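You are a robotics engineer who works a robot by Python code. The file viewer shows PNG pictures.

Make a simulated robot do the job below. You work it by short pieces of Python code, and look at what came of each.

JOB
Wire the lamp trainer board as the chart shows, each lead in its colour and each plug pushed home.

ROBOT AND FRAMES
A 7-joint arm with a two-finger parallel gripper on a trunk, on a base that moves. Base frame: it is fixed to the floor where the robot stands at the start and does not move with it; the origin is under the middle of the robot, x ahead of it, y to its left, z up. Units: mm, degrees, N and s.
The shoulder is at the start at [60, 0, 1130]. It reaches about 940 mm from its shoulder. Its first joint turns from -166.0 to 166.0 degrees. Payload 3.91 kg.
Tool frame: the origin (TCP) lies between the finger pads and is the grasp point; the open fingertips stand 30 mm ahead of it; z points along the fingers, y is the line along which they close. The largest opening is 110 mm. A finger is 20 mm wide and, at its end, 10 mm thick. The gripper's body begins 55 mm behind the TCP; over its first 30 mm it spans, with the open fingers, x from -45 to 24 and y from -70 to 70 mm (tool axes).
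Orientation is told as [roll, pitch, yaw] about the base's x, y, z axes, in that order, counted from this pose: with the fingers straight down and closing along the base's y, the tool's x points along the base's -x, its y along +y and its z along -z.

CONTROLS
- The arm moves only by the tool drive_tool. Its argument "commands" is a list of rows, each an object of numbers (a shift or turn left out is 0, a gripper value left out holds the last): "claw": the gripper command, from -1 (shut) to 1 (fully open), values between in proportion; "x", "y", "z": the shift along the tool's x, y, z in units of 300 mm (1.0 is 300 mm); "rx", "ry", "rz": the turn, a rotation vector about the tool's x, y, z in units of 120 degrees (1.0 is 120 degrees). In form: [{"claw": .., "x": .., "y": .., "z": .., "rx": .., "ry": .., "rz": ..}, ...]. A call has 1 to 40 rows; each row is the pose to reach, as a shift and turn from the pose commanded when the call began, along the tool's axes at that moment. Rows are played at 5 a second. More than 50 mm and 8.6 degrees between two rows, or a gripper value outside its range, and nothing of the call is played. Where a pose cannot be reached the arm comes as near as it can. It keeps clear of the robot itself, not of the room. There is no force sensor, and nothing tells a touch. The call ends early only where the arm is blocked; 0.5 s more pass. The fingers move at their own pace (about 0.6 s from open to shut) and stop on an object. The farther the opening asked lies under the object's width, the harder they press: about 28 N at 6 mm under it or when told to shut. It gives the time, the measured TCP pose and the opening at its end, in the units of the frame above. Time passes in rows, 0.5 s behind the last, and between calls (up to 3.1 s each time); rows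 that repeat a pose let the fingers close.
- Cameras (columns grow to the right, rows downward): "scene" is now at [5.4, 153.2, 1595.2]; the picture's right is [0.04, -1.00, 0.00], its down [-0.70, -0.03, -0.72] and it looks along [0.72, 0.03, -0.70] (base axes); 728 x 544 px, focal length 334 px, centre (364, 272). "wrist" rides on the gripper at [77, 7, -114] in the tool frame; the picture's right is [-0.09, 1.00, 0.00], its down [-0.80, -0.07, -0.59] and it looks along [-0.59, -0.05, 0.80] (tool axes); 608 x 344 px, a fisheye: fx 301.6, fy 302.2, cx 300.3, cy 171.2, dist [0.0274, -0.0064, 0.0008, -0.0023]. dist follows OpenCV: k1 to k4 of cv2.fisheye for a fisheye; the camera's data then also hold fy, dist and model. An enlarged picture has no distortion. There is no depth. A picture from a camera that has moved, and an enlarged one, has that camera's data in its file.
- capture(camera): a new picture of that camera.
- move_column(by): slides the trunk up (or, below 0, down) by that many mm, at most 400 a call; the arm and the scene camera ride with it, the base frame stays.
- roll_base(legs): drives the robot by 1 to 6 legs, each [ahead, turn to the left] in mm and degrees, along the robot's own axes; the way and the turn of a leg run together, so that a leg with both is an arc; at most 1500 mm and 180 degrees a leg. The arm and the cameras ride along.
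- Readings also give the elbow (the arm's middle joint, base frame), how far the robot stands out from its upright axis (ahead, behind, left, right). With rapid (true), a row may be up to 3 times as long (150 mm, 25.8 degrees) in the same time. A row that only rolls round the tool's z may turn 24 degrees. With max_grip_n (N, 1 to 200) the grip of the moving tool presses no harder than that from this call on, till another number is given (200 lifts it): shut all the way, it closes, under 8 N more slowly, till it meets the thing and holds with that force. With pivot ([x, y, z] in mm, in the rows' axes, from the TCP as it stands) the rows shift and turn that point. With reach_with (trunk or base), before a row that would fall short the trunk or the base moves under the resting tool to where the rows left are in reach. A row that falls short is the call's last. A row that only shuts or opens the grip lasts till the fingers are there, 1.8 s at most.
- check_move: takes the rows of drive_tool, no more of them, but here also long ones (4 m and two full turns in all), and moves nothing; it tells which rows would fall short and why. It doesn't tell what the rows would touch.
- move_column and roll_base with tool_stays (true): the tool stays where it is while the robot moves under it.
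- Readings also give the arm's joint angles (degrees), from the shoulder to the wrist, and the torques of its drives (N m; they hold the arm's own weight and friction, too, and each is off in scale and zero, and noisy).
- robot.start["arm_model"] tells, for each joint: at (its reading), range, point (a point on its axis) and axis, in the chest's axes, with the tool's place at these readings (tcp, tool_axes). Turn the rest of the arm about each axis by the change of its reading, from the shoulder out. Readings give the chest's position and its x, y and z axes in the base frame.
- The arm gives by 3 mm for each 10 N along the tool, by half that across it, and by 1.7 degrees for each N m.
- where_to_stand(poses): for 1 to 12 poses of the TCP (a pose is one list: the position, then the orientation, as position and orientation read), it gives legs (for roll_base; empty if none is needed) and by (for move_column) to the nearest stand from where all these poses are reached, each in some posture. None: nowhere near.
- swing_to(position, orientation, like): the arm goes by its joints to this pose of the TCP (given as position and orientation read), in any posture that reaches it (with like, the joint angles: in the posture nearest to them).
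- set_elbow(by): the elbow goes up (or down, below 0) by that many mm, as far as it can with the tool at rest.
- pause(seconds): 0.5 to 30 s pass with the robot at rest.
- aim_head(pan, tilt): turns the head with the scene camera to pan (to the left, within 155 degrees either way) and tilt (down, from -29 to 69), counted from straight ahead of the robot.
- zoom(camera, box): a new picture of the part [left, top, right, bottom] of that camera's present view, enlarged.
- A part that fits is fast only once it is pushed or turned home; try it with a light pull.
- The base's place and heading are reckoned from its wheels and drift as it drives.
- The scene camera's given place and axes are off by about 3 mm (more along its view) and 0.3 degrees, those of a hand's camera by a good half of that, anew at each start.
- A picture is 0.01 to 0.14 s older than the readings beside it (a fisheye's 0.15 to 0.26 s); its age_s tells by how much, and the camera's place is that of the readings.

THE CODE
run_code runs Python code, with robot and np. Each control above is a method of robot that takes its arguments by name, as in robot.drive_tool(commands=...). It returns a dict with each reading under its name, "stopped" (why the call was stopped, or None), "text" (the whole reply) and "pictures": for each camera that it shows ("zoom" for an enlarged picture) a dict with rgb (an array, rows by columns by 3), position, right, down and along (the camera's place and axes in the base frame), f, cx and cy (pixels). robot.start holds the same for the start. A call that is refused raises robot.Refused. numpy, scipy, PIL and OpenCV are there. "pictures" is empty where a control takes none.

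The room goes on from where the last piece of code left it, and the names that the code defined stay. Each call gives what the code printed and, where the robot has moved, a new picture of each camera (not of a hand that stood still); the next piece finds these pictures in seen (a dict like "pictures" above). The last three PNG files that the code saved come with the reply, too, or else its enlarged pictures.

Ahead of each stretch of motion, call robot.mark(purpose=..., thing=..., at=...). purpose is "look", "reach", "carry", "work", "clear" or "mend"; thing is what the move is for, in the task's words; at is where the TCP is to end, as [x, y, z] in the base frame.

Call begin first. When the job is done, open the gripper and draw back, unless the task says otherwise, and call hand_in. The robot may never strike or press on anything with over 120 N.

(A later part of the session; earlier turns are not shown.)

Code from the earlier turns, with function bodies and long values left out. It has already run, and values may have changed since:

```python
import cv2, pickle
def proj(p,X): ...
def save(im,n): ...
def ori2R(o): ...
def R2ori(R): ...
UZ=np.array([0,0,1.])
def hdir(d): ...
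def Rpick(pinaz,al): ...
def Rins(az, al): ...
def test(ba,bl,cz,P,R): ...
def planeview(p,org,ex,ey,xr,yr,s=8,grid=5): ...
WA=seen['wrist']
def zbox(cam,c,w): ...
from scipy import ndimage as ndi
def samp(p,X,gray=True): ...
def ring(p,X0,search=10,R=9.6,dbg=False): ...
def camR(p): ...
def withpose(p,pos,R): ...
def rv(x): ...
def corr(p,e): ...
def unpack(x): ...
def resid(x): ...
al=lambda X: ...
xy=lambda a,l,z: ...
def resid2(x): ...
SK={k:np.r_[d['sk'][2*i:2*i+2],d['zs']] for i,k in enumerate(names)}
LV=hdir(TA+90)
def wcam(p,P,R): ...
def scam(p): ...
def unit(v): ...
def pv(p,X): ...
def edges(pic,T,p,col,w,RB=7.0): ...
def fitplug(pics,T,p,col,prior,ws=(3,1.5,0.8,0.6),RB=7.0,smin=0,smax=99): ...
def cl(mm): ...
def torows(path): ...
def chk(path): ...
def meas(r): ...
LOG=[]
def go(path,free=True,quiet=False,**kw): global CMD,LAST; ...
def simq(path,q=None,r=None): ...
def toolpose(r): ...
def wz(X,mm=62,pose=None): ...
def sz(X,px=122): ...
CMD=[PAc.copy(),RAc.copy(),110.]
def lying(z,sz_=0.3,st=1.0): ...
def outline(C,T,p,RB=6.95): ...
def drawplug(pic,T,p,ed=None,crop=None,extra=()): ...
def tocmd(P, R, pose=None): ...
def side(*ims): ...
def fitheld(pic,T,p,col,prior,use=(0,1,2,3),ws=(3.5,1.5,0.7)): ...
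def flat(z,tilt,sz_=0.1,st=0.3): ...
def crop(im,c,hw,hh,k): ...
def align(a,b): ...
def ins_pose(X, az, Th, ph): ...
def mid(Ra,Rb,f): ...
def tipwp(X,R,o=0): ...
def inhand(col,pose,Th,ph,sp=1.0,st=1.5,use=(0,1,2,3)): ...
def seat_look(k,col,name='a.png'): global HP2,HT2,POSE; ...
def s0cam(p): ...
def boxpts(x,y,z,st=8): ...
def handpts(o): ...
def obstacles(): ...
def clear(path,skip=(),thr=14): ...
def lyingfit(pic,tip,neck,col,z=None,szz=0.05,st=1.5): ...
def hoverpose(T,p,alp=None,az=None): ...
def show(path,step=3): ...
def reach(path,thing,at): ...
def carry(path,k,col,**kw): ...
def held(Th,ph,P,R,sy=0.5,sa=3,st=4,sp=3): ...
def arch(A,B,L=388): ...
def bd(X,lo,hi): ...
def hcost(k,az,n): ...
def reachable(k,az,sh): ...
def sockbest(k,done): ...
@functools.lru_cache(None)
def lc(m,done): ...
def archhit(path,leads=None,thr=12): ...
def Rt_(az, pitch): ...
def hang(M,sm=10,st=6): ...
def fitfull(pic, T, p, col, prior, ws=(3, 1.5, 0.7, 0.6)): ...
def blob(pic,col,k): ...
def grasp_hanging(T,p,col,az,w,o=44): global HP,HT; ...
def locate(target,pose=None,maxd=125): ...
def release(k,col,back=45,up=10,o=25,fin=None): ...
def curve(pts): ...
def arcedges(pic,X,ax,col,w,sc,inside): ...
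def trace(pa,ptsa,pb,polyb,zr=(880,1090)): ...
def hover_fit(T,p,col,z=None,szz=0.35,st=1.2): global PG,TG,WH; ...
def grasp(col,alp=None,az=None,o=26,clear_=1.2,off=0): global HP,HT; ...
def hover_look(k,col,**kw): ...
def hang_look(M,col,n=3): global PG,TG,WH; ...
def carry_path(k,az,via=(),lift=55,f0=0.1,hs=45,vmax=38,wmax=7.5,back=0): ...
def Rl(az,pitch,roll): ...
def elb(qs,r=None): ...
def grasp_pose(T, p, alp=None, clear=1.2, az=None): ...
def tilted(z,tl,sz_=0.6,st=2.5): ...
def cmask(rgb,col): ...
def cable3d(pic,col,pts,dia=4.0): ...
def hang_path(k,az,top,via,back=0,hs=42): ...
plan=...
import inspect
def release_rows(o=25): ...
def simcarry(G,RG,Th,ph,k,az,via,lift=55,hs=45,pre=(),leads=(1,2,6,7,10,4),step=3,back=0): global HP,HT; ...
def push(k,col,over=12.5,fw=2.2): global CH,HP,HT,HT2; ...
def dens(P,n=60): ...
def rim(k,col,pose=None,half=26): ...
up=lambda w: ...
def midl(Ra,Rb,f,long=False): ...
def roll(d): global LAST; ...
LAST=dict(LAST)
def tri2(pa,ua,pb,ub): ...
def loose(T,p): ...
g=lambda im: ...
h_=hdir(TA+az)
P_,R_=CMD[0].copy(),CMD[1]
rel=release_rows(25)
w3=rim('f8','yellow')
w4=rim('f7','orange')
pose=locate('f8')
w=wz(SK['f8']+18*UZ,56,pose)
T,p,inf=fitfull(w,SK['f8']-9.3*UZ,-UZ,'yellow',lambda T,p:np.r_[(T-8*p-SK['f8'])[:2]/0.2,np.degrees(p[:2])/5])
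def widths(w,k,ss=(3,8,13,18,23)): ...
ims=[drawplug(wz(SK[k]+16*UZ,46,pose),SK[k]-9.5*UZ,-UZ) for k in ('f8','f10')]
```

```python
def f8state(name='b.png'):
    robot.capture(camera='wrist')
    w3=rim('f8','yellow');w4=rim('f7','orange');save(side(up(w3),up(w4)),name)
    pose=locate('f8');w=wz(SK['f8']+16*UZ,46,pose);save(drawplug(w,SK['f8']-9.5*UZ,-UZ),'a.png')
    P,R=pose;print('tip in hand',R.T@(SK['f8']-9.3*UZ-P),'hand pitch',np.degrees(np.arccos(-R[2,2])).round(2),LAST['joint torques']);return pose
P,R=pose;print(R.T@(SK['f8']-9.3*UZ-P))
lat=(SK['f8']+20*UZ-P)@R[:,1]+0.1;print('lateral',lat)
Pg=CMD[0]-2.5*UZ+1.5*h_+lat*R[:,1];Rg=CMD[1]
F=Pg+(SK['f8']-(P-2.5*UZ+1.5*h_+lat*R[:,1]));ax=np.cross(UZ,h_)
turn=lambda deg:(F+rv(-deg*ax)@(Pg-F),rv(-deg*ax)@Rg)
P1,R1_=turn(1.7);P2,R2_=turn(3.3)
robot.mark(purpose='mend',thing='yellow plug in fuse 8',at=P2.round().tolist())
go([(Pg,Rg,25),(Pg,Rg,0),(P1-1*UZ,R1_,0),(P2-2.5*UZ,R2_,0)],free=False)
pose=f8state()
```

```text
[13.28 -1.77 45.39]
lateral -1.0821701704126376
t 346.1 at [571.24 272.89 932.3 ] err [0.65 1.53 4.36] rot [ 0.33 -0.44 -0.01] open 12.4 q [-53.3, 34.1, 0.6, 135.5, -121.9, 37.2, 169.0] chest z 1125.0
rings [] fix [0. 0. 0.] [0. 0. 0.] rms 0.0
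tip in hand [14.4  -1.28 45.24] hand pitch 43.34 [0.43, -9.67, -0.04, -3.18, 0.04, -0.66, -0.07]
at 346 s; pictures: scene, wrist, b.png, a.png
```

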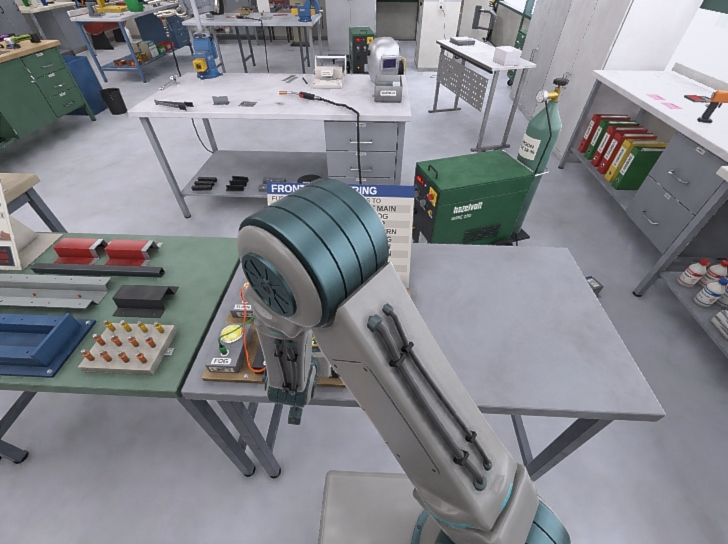

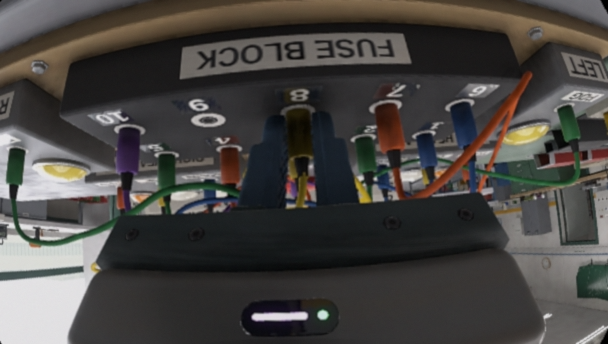

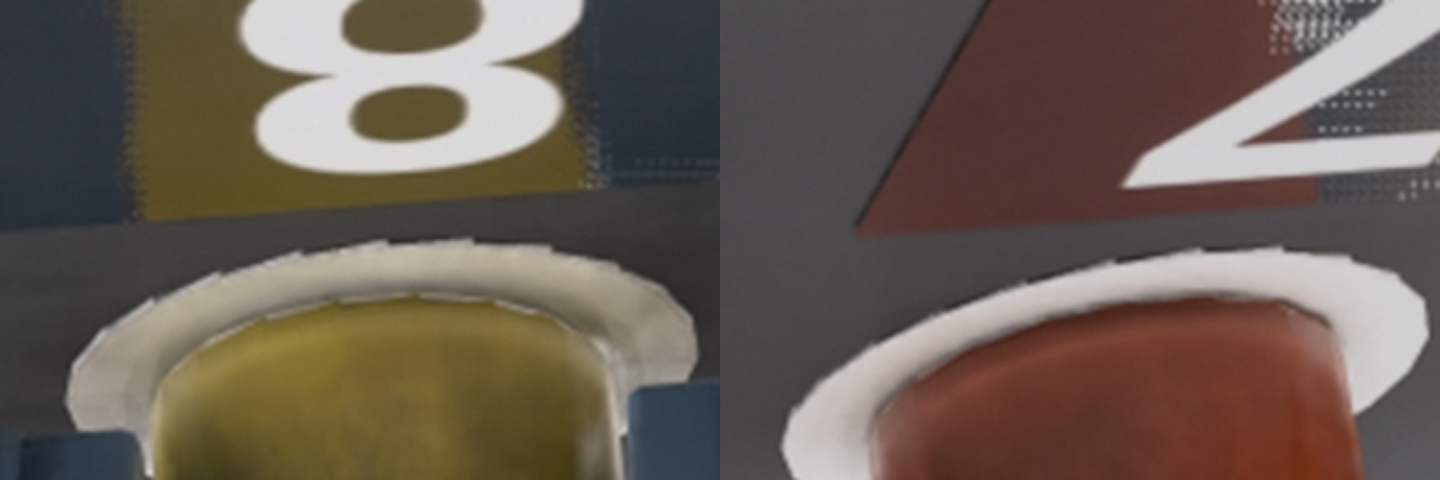

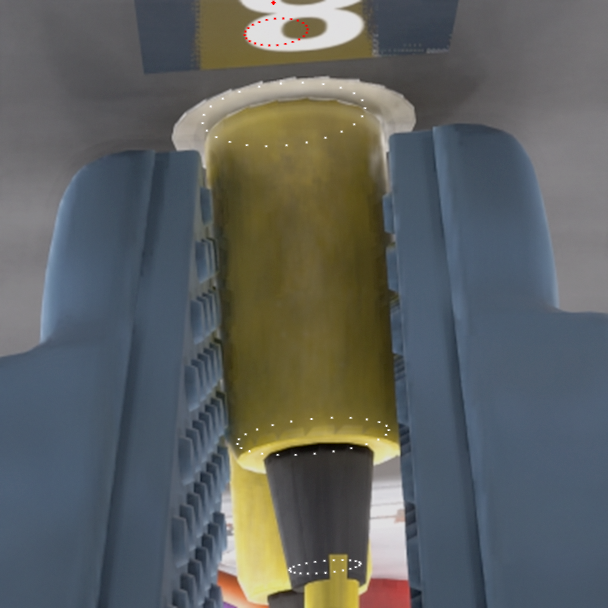

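```python
P_,R_=CMD[0].copy(),CMD[1]
robot.mark(purpose='work',thing='yellow plug into fuse 8',at=meas(LAST)[0].round().tolist())
Rb_=rv(0.8*ax)@R_
go([(P_-4*UZ+1.0*h_,mid(R_,Rb_,0.5),0),(P_-7.5*UZ+1.9*h_,Rb_,0)],free=False)
pose=f8state()
for k in ('f8','f7'):print(k,np.degrees(np.arcsin(unit(wcam(WA,*pose)['position']-SK[k])[2])))
```

```text
t 346.7 at [571.2 272.8 932. ] err [-1.28  1.27 11.56] rot [ 0.4  -1.34 -0.21] open 12.4 q [-50.2, 34.6, 4.1, 135.2, -121.3, 39.0, 167.6] chest z 1124.4
rings [('f9', 9.6, 60)] fix [ 0.43 -0.27 -1.41] [-0.01 -0.04  0.  ] rms 0.22
tip in hand [13.61 -0.76 43.72] hand pitch 43.48 [2.24, -1.56, 0.1, 0.85, 0.29, -4.21, -0.03]
f8 21.24206921729238
f7 20.07023900177501
at 347 s; pictures: scene, wrist, b.png, a.png
```

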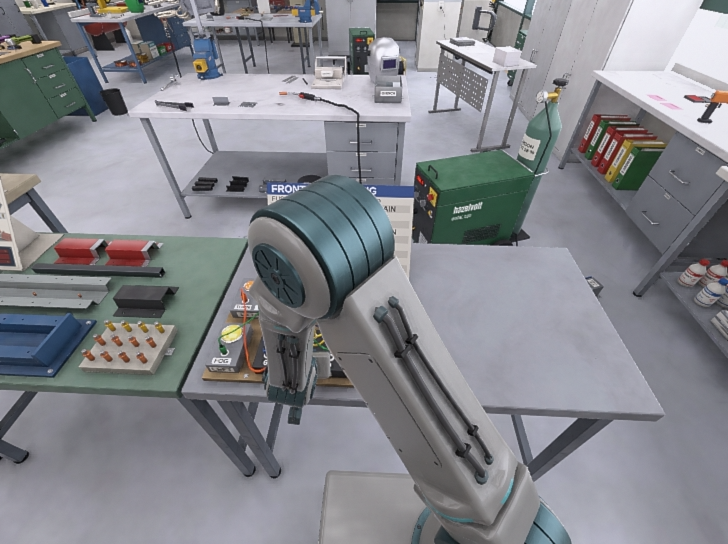

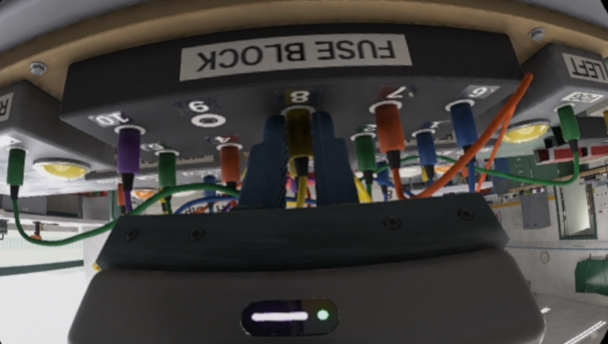

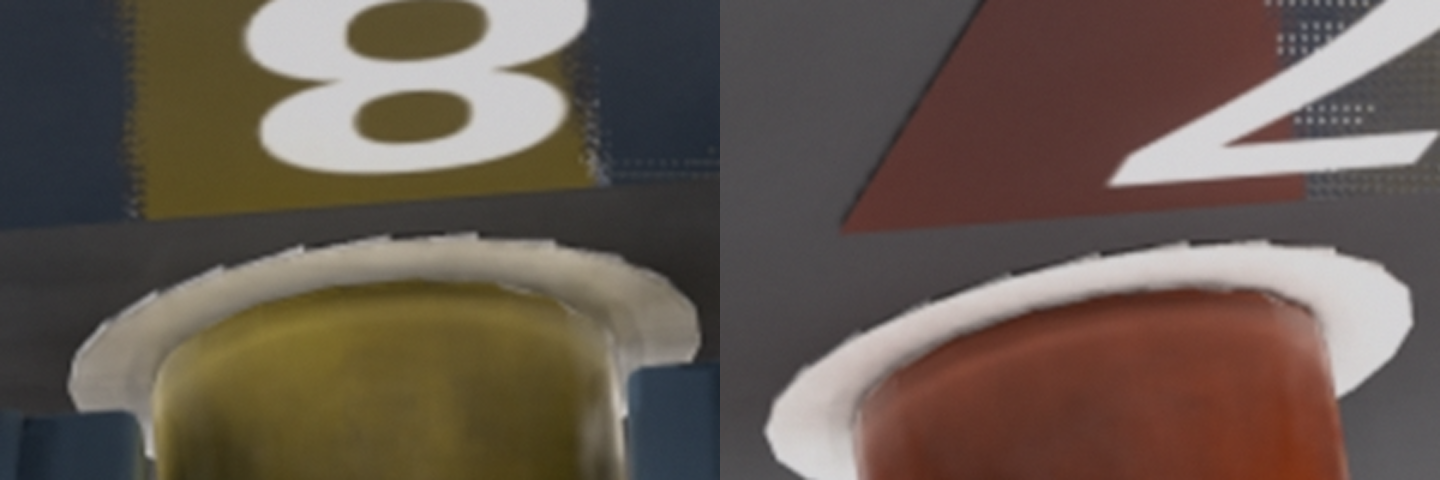

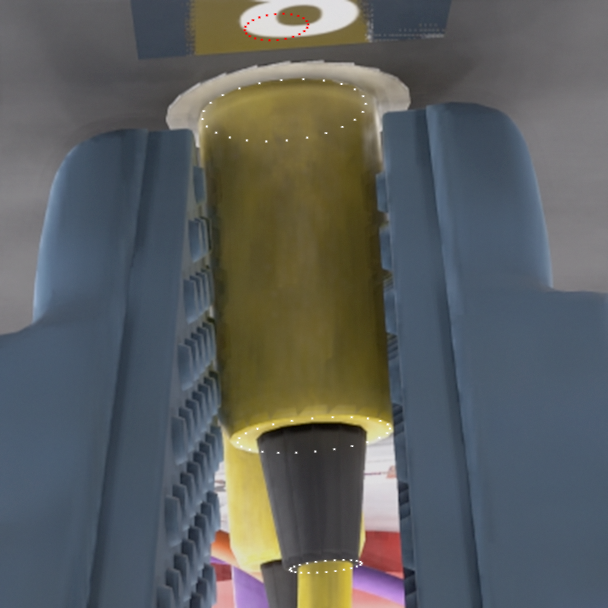

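```python
release('f8','yellow',back=55,up=15)
pose=locate('f8',maxd=130)
def tile(ks,pose,mm=40,W=5,size=290):
    ims=[]
    for k in ks:
        w_=wz(SK[k]+10*UZ,mm,pose);sc_=w_['f']/((SK[k]-w_['position'])@w_['along']);c=proj(w_,SK[k]+10*UZ);h=int(22*sc_)
        im=cv2.getRectSubPix(w_['rgb'],(2*h,2*h),(float(c[0]),float(c[1])));im=cv2.resize(im,(size,size),interpolation=cv2.INTER_AREA)[::-1,::-1].copy()
        cv2.putText(im,k,(4,18),cv2.FONT_HERSHEY_SIMPLEX,0.6,(255,0,255),2);ims.append(im)
    while len(ims)%W:ims.append(np.zeros_like(ims[0]))
    return np.vstack([np.hstack(ims[i:i+W]) for i in range(0,len(ims),W)])
save(tile(['f1','f2','f3','f4','f5','f6','f7','f8','f10','rfog','lfog'],pose,W=4,size=380),'b.png')
```

```text
t 348.6 at [536.24 267.12 987.9 ] err [ 0.94 -0.88 -0.43] rot [ 0.25 -0.04 -0.18] open 24.5 q [-53.4, 22.4, 5.2, 139.7, -106.7, 35.6, 155.3] chest z 1125.3
rings [('f9', 9.57, 60)] fix [ 0.36  1.45 -0.27] [ 0.01 -0.01  0.01] rms 0.21
seated: face - socket [-0.1   0.14  0.  ] tilt [0.07 0.49] [0.03, 0.04, -0.04, -0.04]
rings [('f9', 9.57, 60)] fix [ 0.37  1.45 -0.28] [ 0.01 -0.01  0.01] rms 0.21
at 349 s; pictures: scene, wrist, a.png, b.png
```

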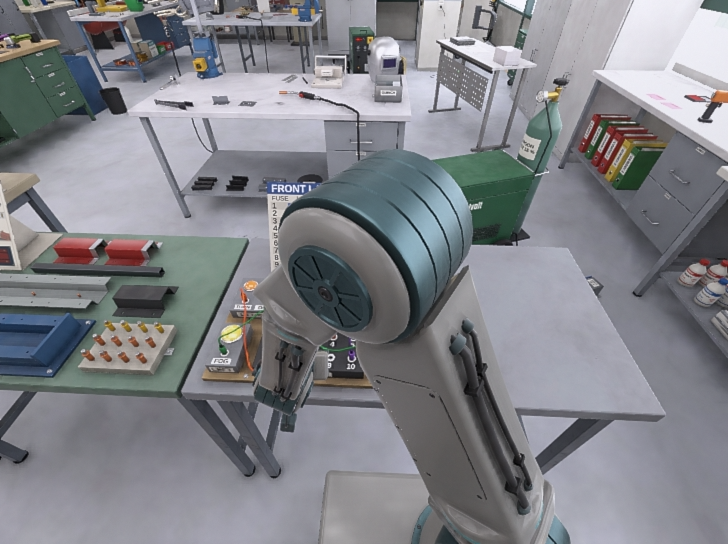

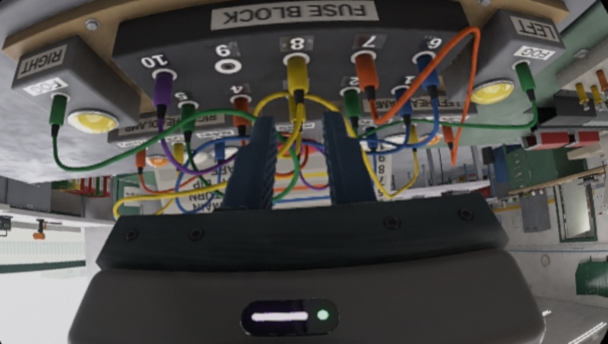

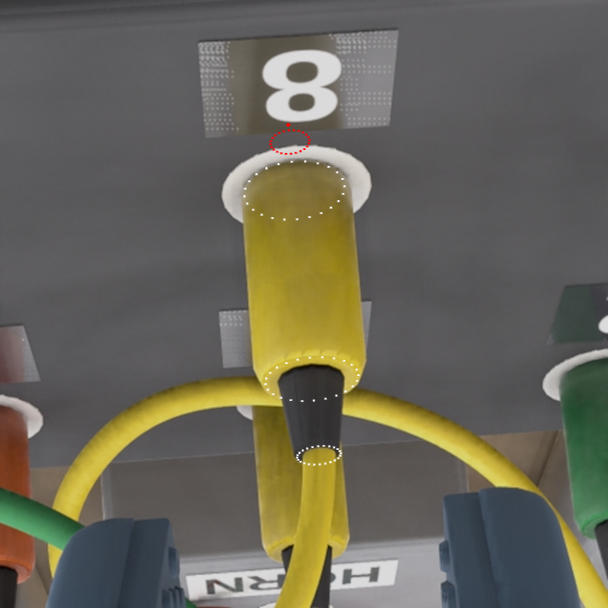

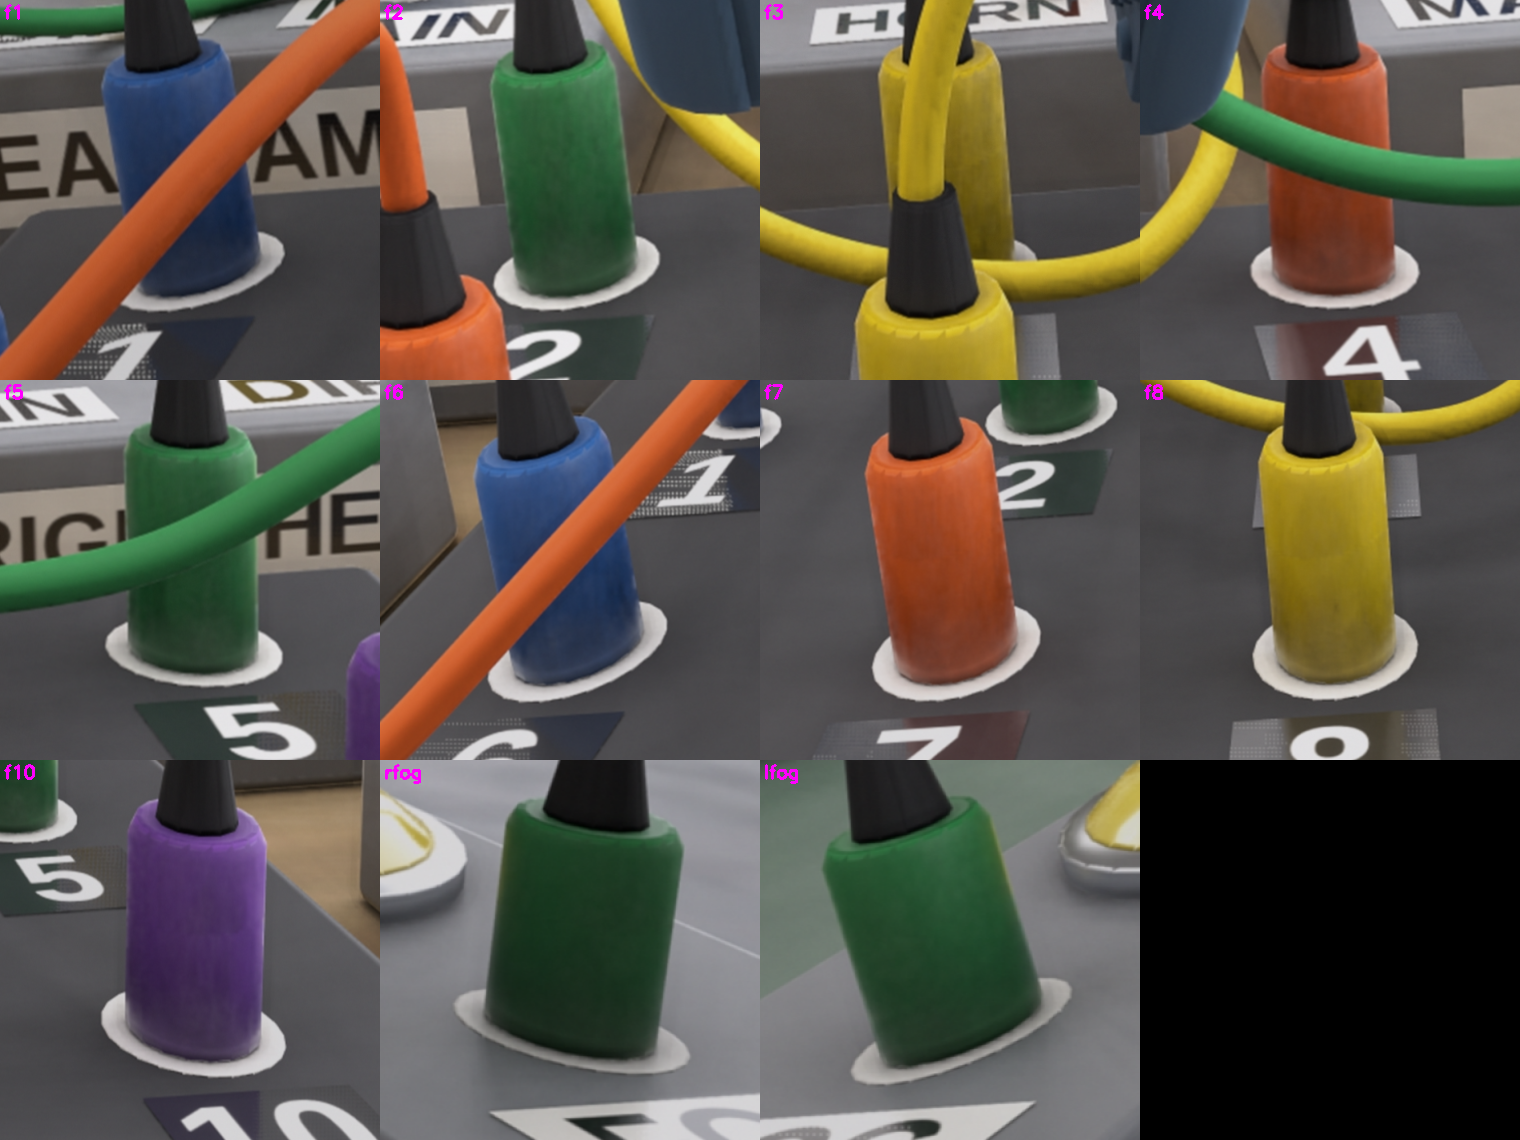

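```python
Pf=xy(440,470,1070);Rf=rv(15*UZ)@CMD[1]
path=plan([(xy(490,300,1045),mid(CMD[1],Rf,0.2),50),(Pf,Rf,110)])
clear(path);archhit(path,[5,7],thr=10);show(path,2)
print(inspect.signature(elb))
q_=simq(path)[-1][:7]
try: print(al(elb(q_)))
except Exception as e: print(e)
```

```text
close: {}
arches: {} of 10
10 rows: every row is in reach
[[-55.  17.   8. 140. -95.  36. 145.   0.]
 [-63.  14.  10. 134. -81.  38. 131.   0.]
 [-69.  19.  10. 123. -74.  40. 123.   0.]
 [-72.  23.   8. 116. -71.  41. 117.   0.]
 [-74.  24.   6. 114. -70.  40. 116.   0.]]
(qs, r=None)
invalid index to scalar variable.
at 349 s; pictures: scene, wrist
```

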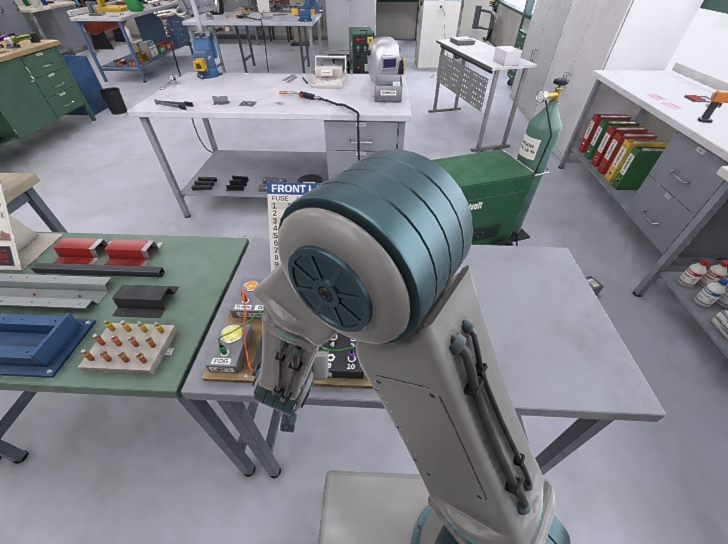

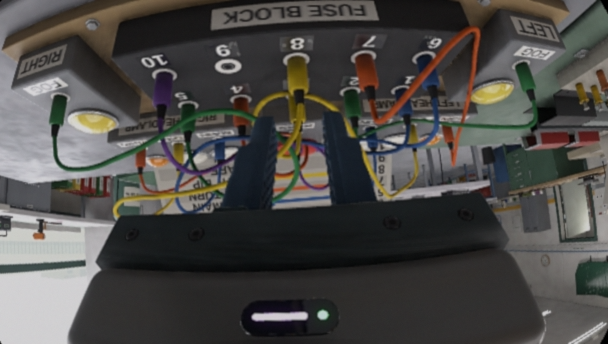

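```python
sa=scam(robot.capture(camera='scene')['pictures']['scene']);C=sa['position'];print(al(C))
Cp=np.array(LAST['chest position']);Rc_=np.array(LAST['chest axes']).T;SH=Cp+Rc_@[60,0,0]
def segd(p0,p1,q0,q1):
    t=np.linspace(0,1,40)[:,None];A=p0+t*(p1-p0);B=q0+np.linspace(0,1,120)[:,None]*(q1-q0);return np.linalg.norm(A[:,None]-B[None],axis=2).min()
for a_,l_,z_,azf in ((430,540,1000,-10),(420,520,930,-20),(400,480,900,-25),(410,420,860,-25),(400,560,960,0)):
    Pf=xy(a_,l_,z_);Rf=rv((azf-5)*UZ)@CMD[1]
    path=plan([(xy(475,305,1020),mid(CMD[1],Rf,0.2),50),(Pf,Rf,110)]);qs=simq(path);E_=elb(qs)[-1]
    Ew=xy(*E_) if abs(E_[2])>500 and False else E_
    print((a_,l_,z_,azf),len(path),qs[-1].round(0),np.round(E_))
print(al(np.array(LAST['elbow'])),np.round(elb(simq([(CMD[0],CMD[1],0)]))[-1]))
```

```text
[ 173.55  123.2  1595.62]
(430, 540, 1000, -10) 12 [-86.  47.  -4.  85. -47.  60. 123.   0.] [ 253.  278. 1358.]
(420, 520, 930, -20) 12 [-90.  54. -10.  84. -39.  59. 131.   0.] [ 234.  307. 1316.]
(400, 480, 900, -25) 12 [-95.  55. -15.  91. -34.  55. 136.   0.] [ 207.  308. 1313.]
(410, 420, 860, -25) 11 [-98.  56. -20. 103. -35.  44. 141.   0.] [ 192.  309. 1308.]
(400, 560, 960, 0) 13 [-88.  50.  -3.  87. -53.  53. 124.   0.] [ 239.  291. 1342.]
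[ 334.45  122.31 1459.4 ] [ 340.  121. 1462.]
at 349 s; pictures: none, as the robot has not moved
```

```python
Pf=xy(410,490,950);Rf=rv(-27*UZ)@CMD[1]
path=plan([(xy(475,305,1015),mid(CMD[1],Rf,0.2),50),(Pf,Rf,110)]);clear(path,thr=30);print(chk(path))
robot.mark(purpose='clear',thing='lamp trainer board',at=Pf.round().tolist())
r=go(path)
s=sz(xy(720,275,940),300);save(s['rgb'],'a.png')
ks=['lturn','ldip','lmain','horn','rmain','rdip','rturn','lfog','f1','f2','f3','f4','f5','f6','f7','f8','f9','f10','rfog'];ims=[];ST={}
for k in ks:
    w_=sz(SK[k]+10*UZ,50);ST[k]=w_;sc_=w_['f']/((SK[k]-w_['position'])@w_['along']);c=proj(w_,SK[k]+12*UZ);h=int(27*sc_)
    im=cv2.resize(cv2.getRectSubPix(w_['rgb'],(2*h,2*h),(float(c[0]),float(c[1]))),(300,300),interpolation=cv2.INTER_CUBIC);cv2.putText(im,k,(4,18),cv2.FONT_HERSHEY_SIMPLEX,0.6,(255,0,255),2);ims.append(im)
ims.append(np.zeros_like(ims[0]));save(np.vstack([np.hstack(ims[i:i+5]) for i in range(0,20,5)]),'b.png')
```

```text
close: {}
11 rows: every row is in reach
every row is in reach
t 351.3 at [408.54 491.81 948.6 ] err [-1.46  1.81 -1.4 ] rot [ 0.   -0.05  0.14] open 108.4 q [-74.4, 50.0, 14.6, 91.0, -56.2, 69.5, 143.5] chest z 1125.3
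at 351 s; pictures: scene, wrist, a.png, b.png
```

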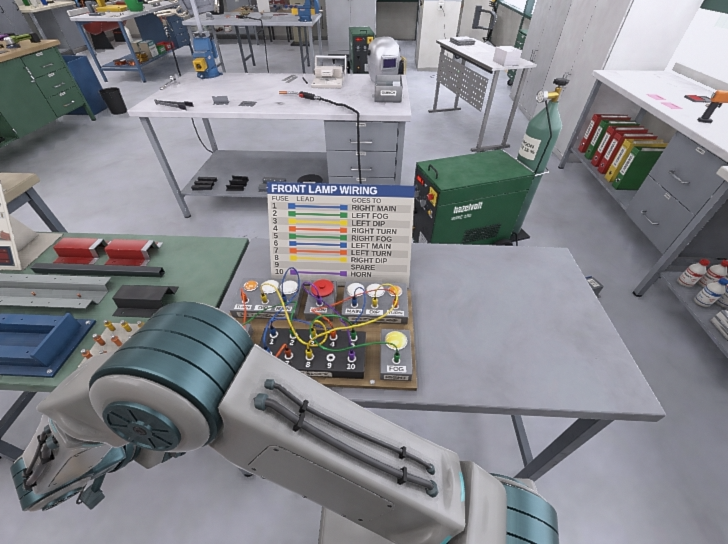

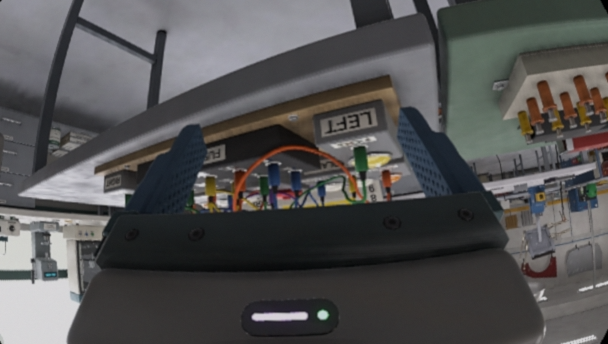

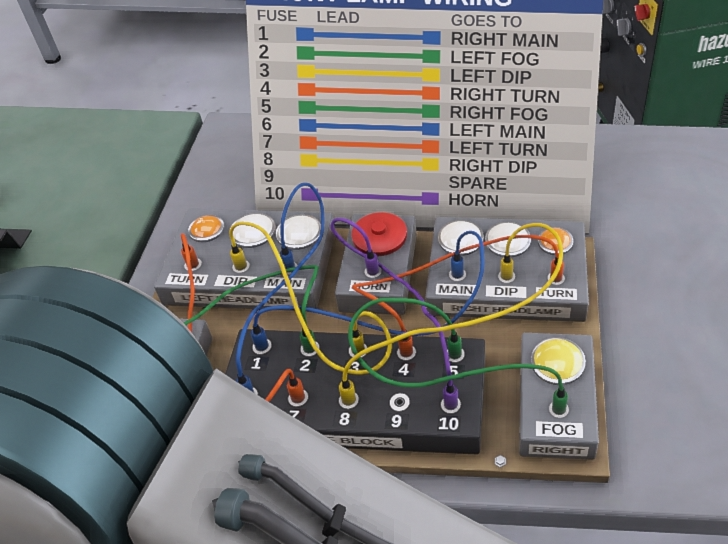

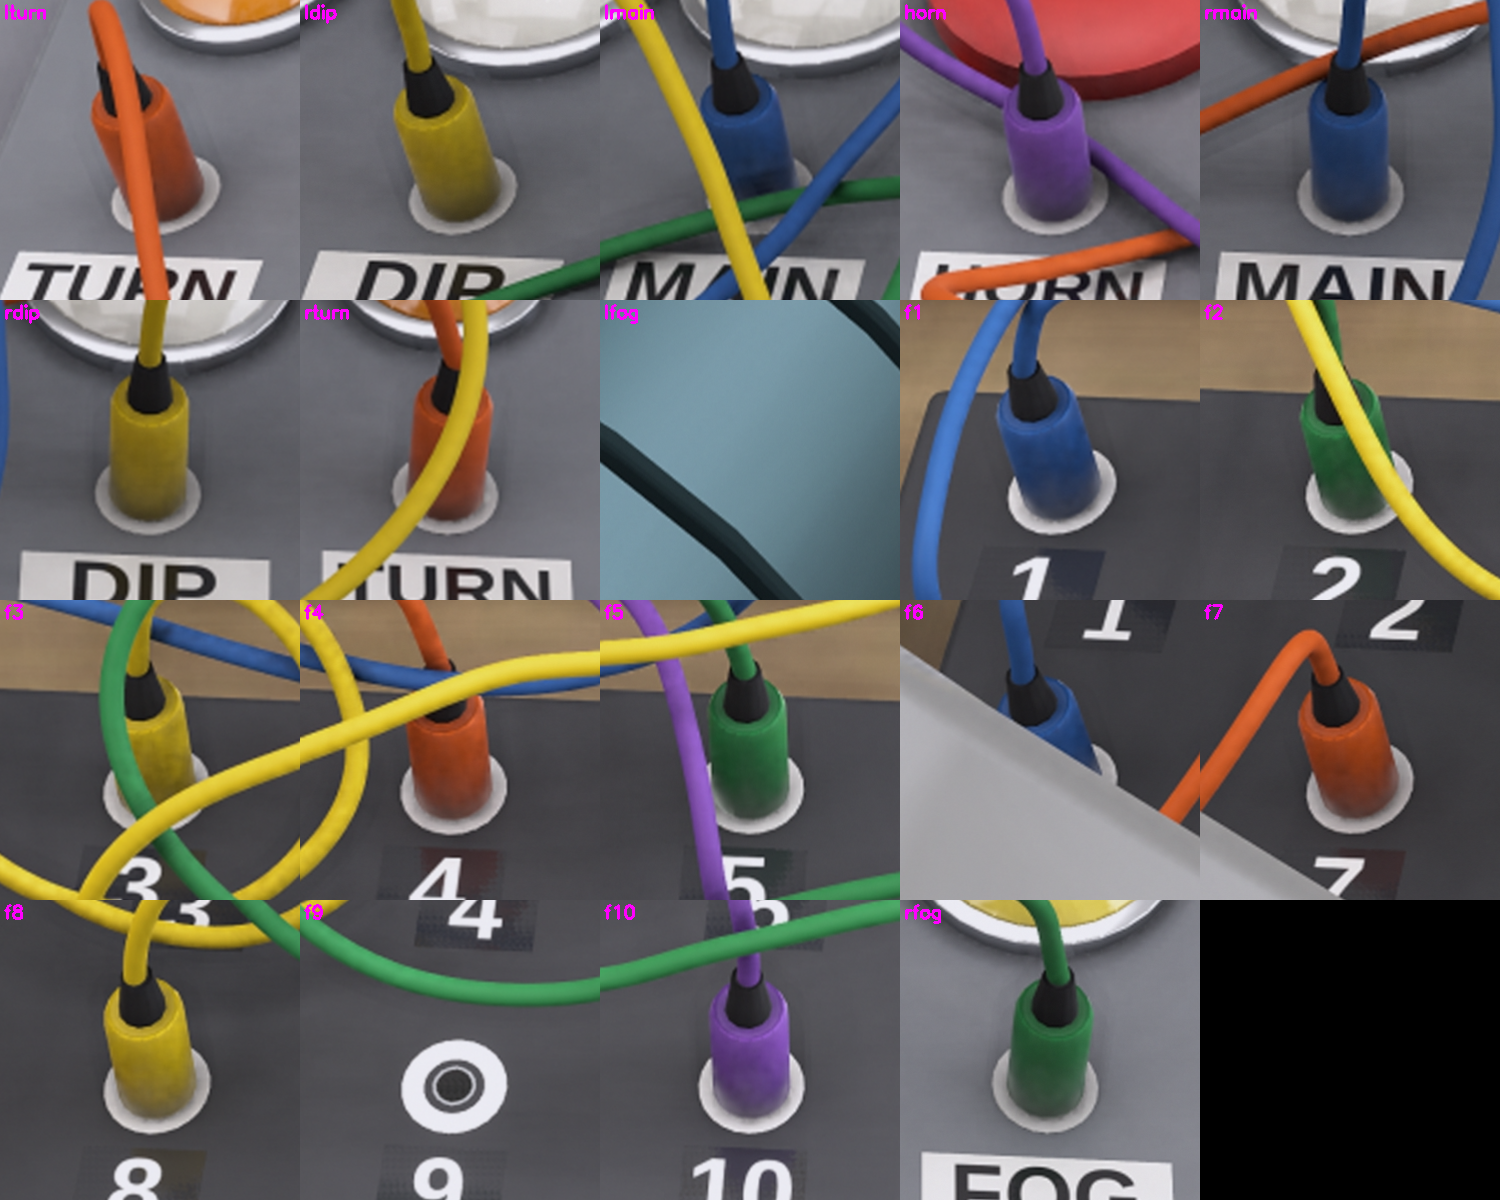

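```python
robot.capture(camera='wrist');pose=toolpose(LAST)
save(tile(['lfog','f6','f1','f2','f3','f7','f8','lturn','ldip','lmain','horn','f4'],pose,mm=50,W=4,size=380),'a.png')
up2=lambda k:cv2.resize(cv2.getRectSubPix(ST[k]['rgb'],(130,110),tuple(map(float,proj(ST[k],SK[k])))),None,fx=3.6,fy=3.6,interpolation=cv2.INTER_CUBIC)
save(np.hstack([up2(k) for k in ('rmain','rdip','horn')]),'b.png')
```

```text
at 351 s; pictures: a.png, b.png
```

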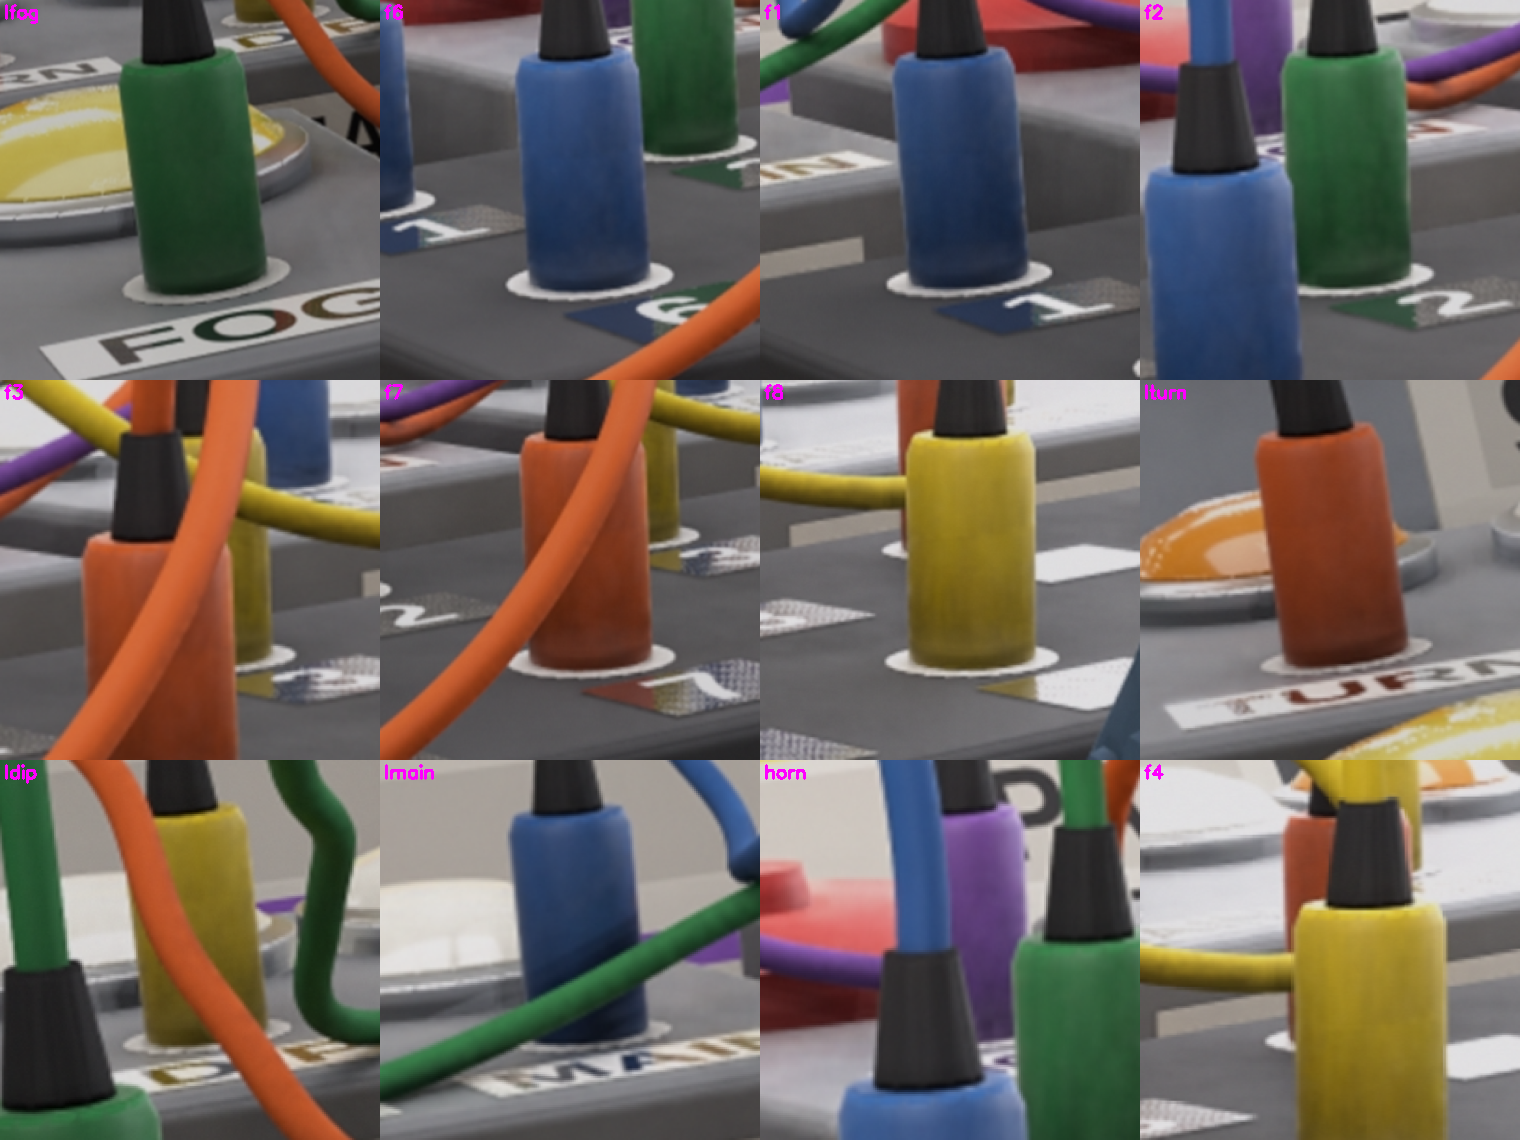

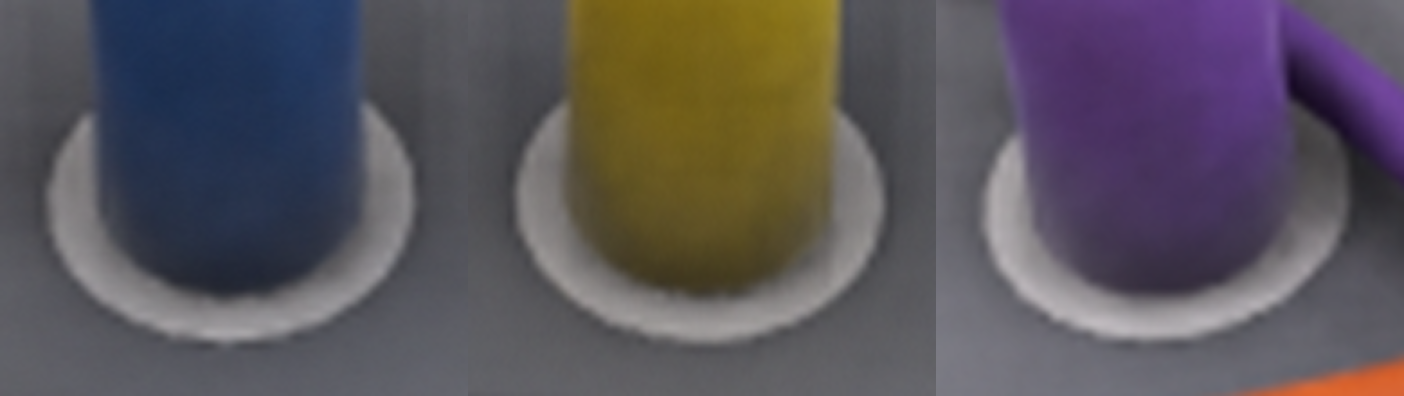

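Request:
hand_in()

```text
Handed in.
```

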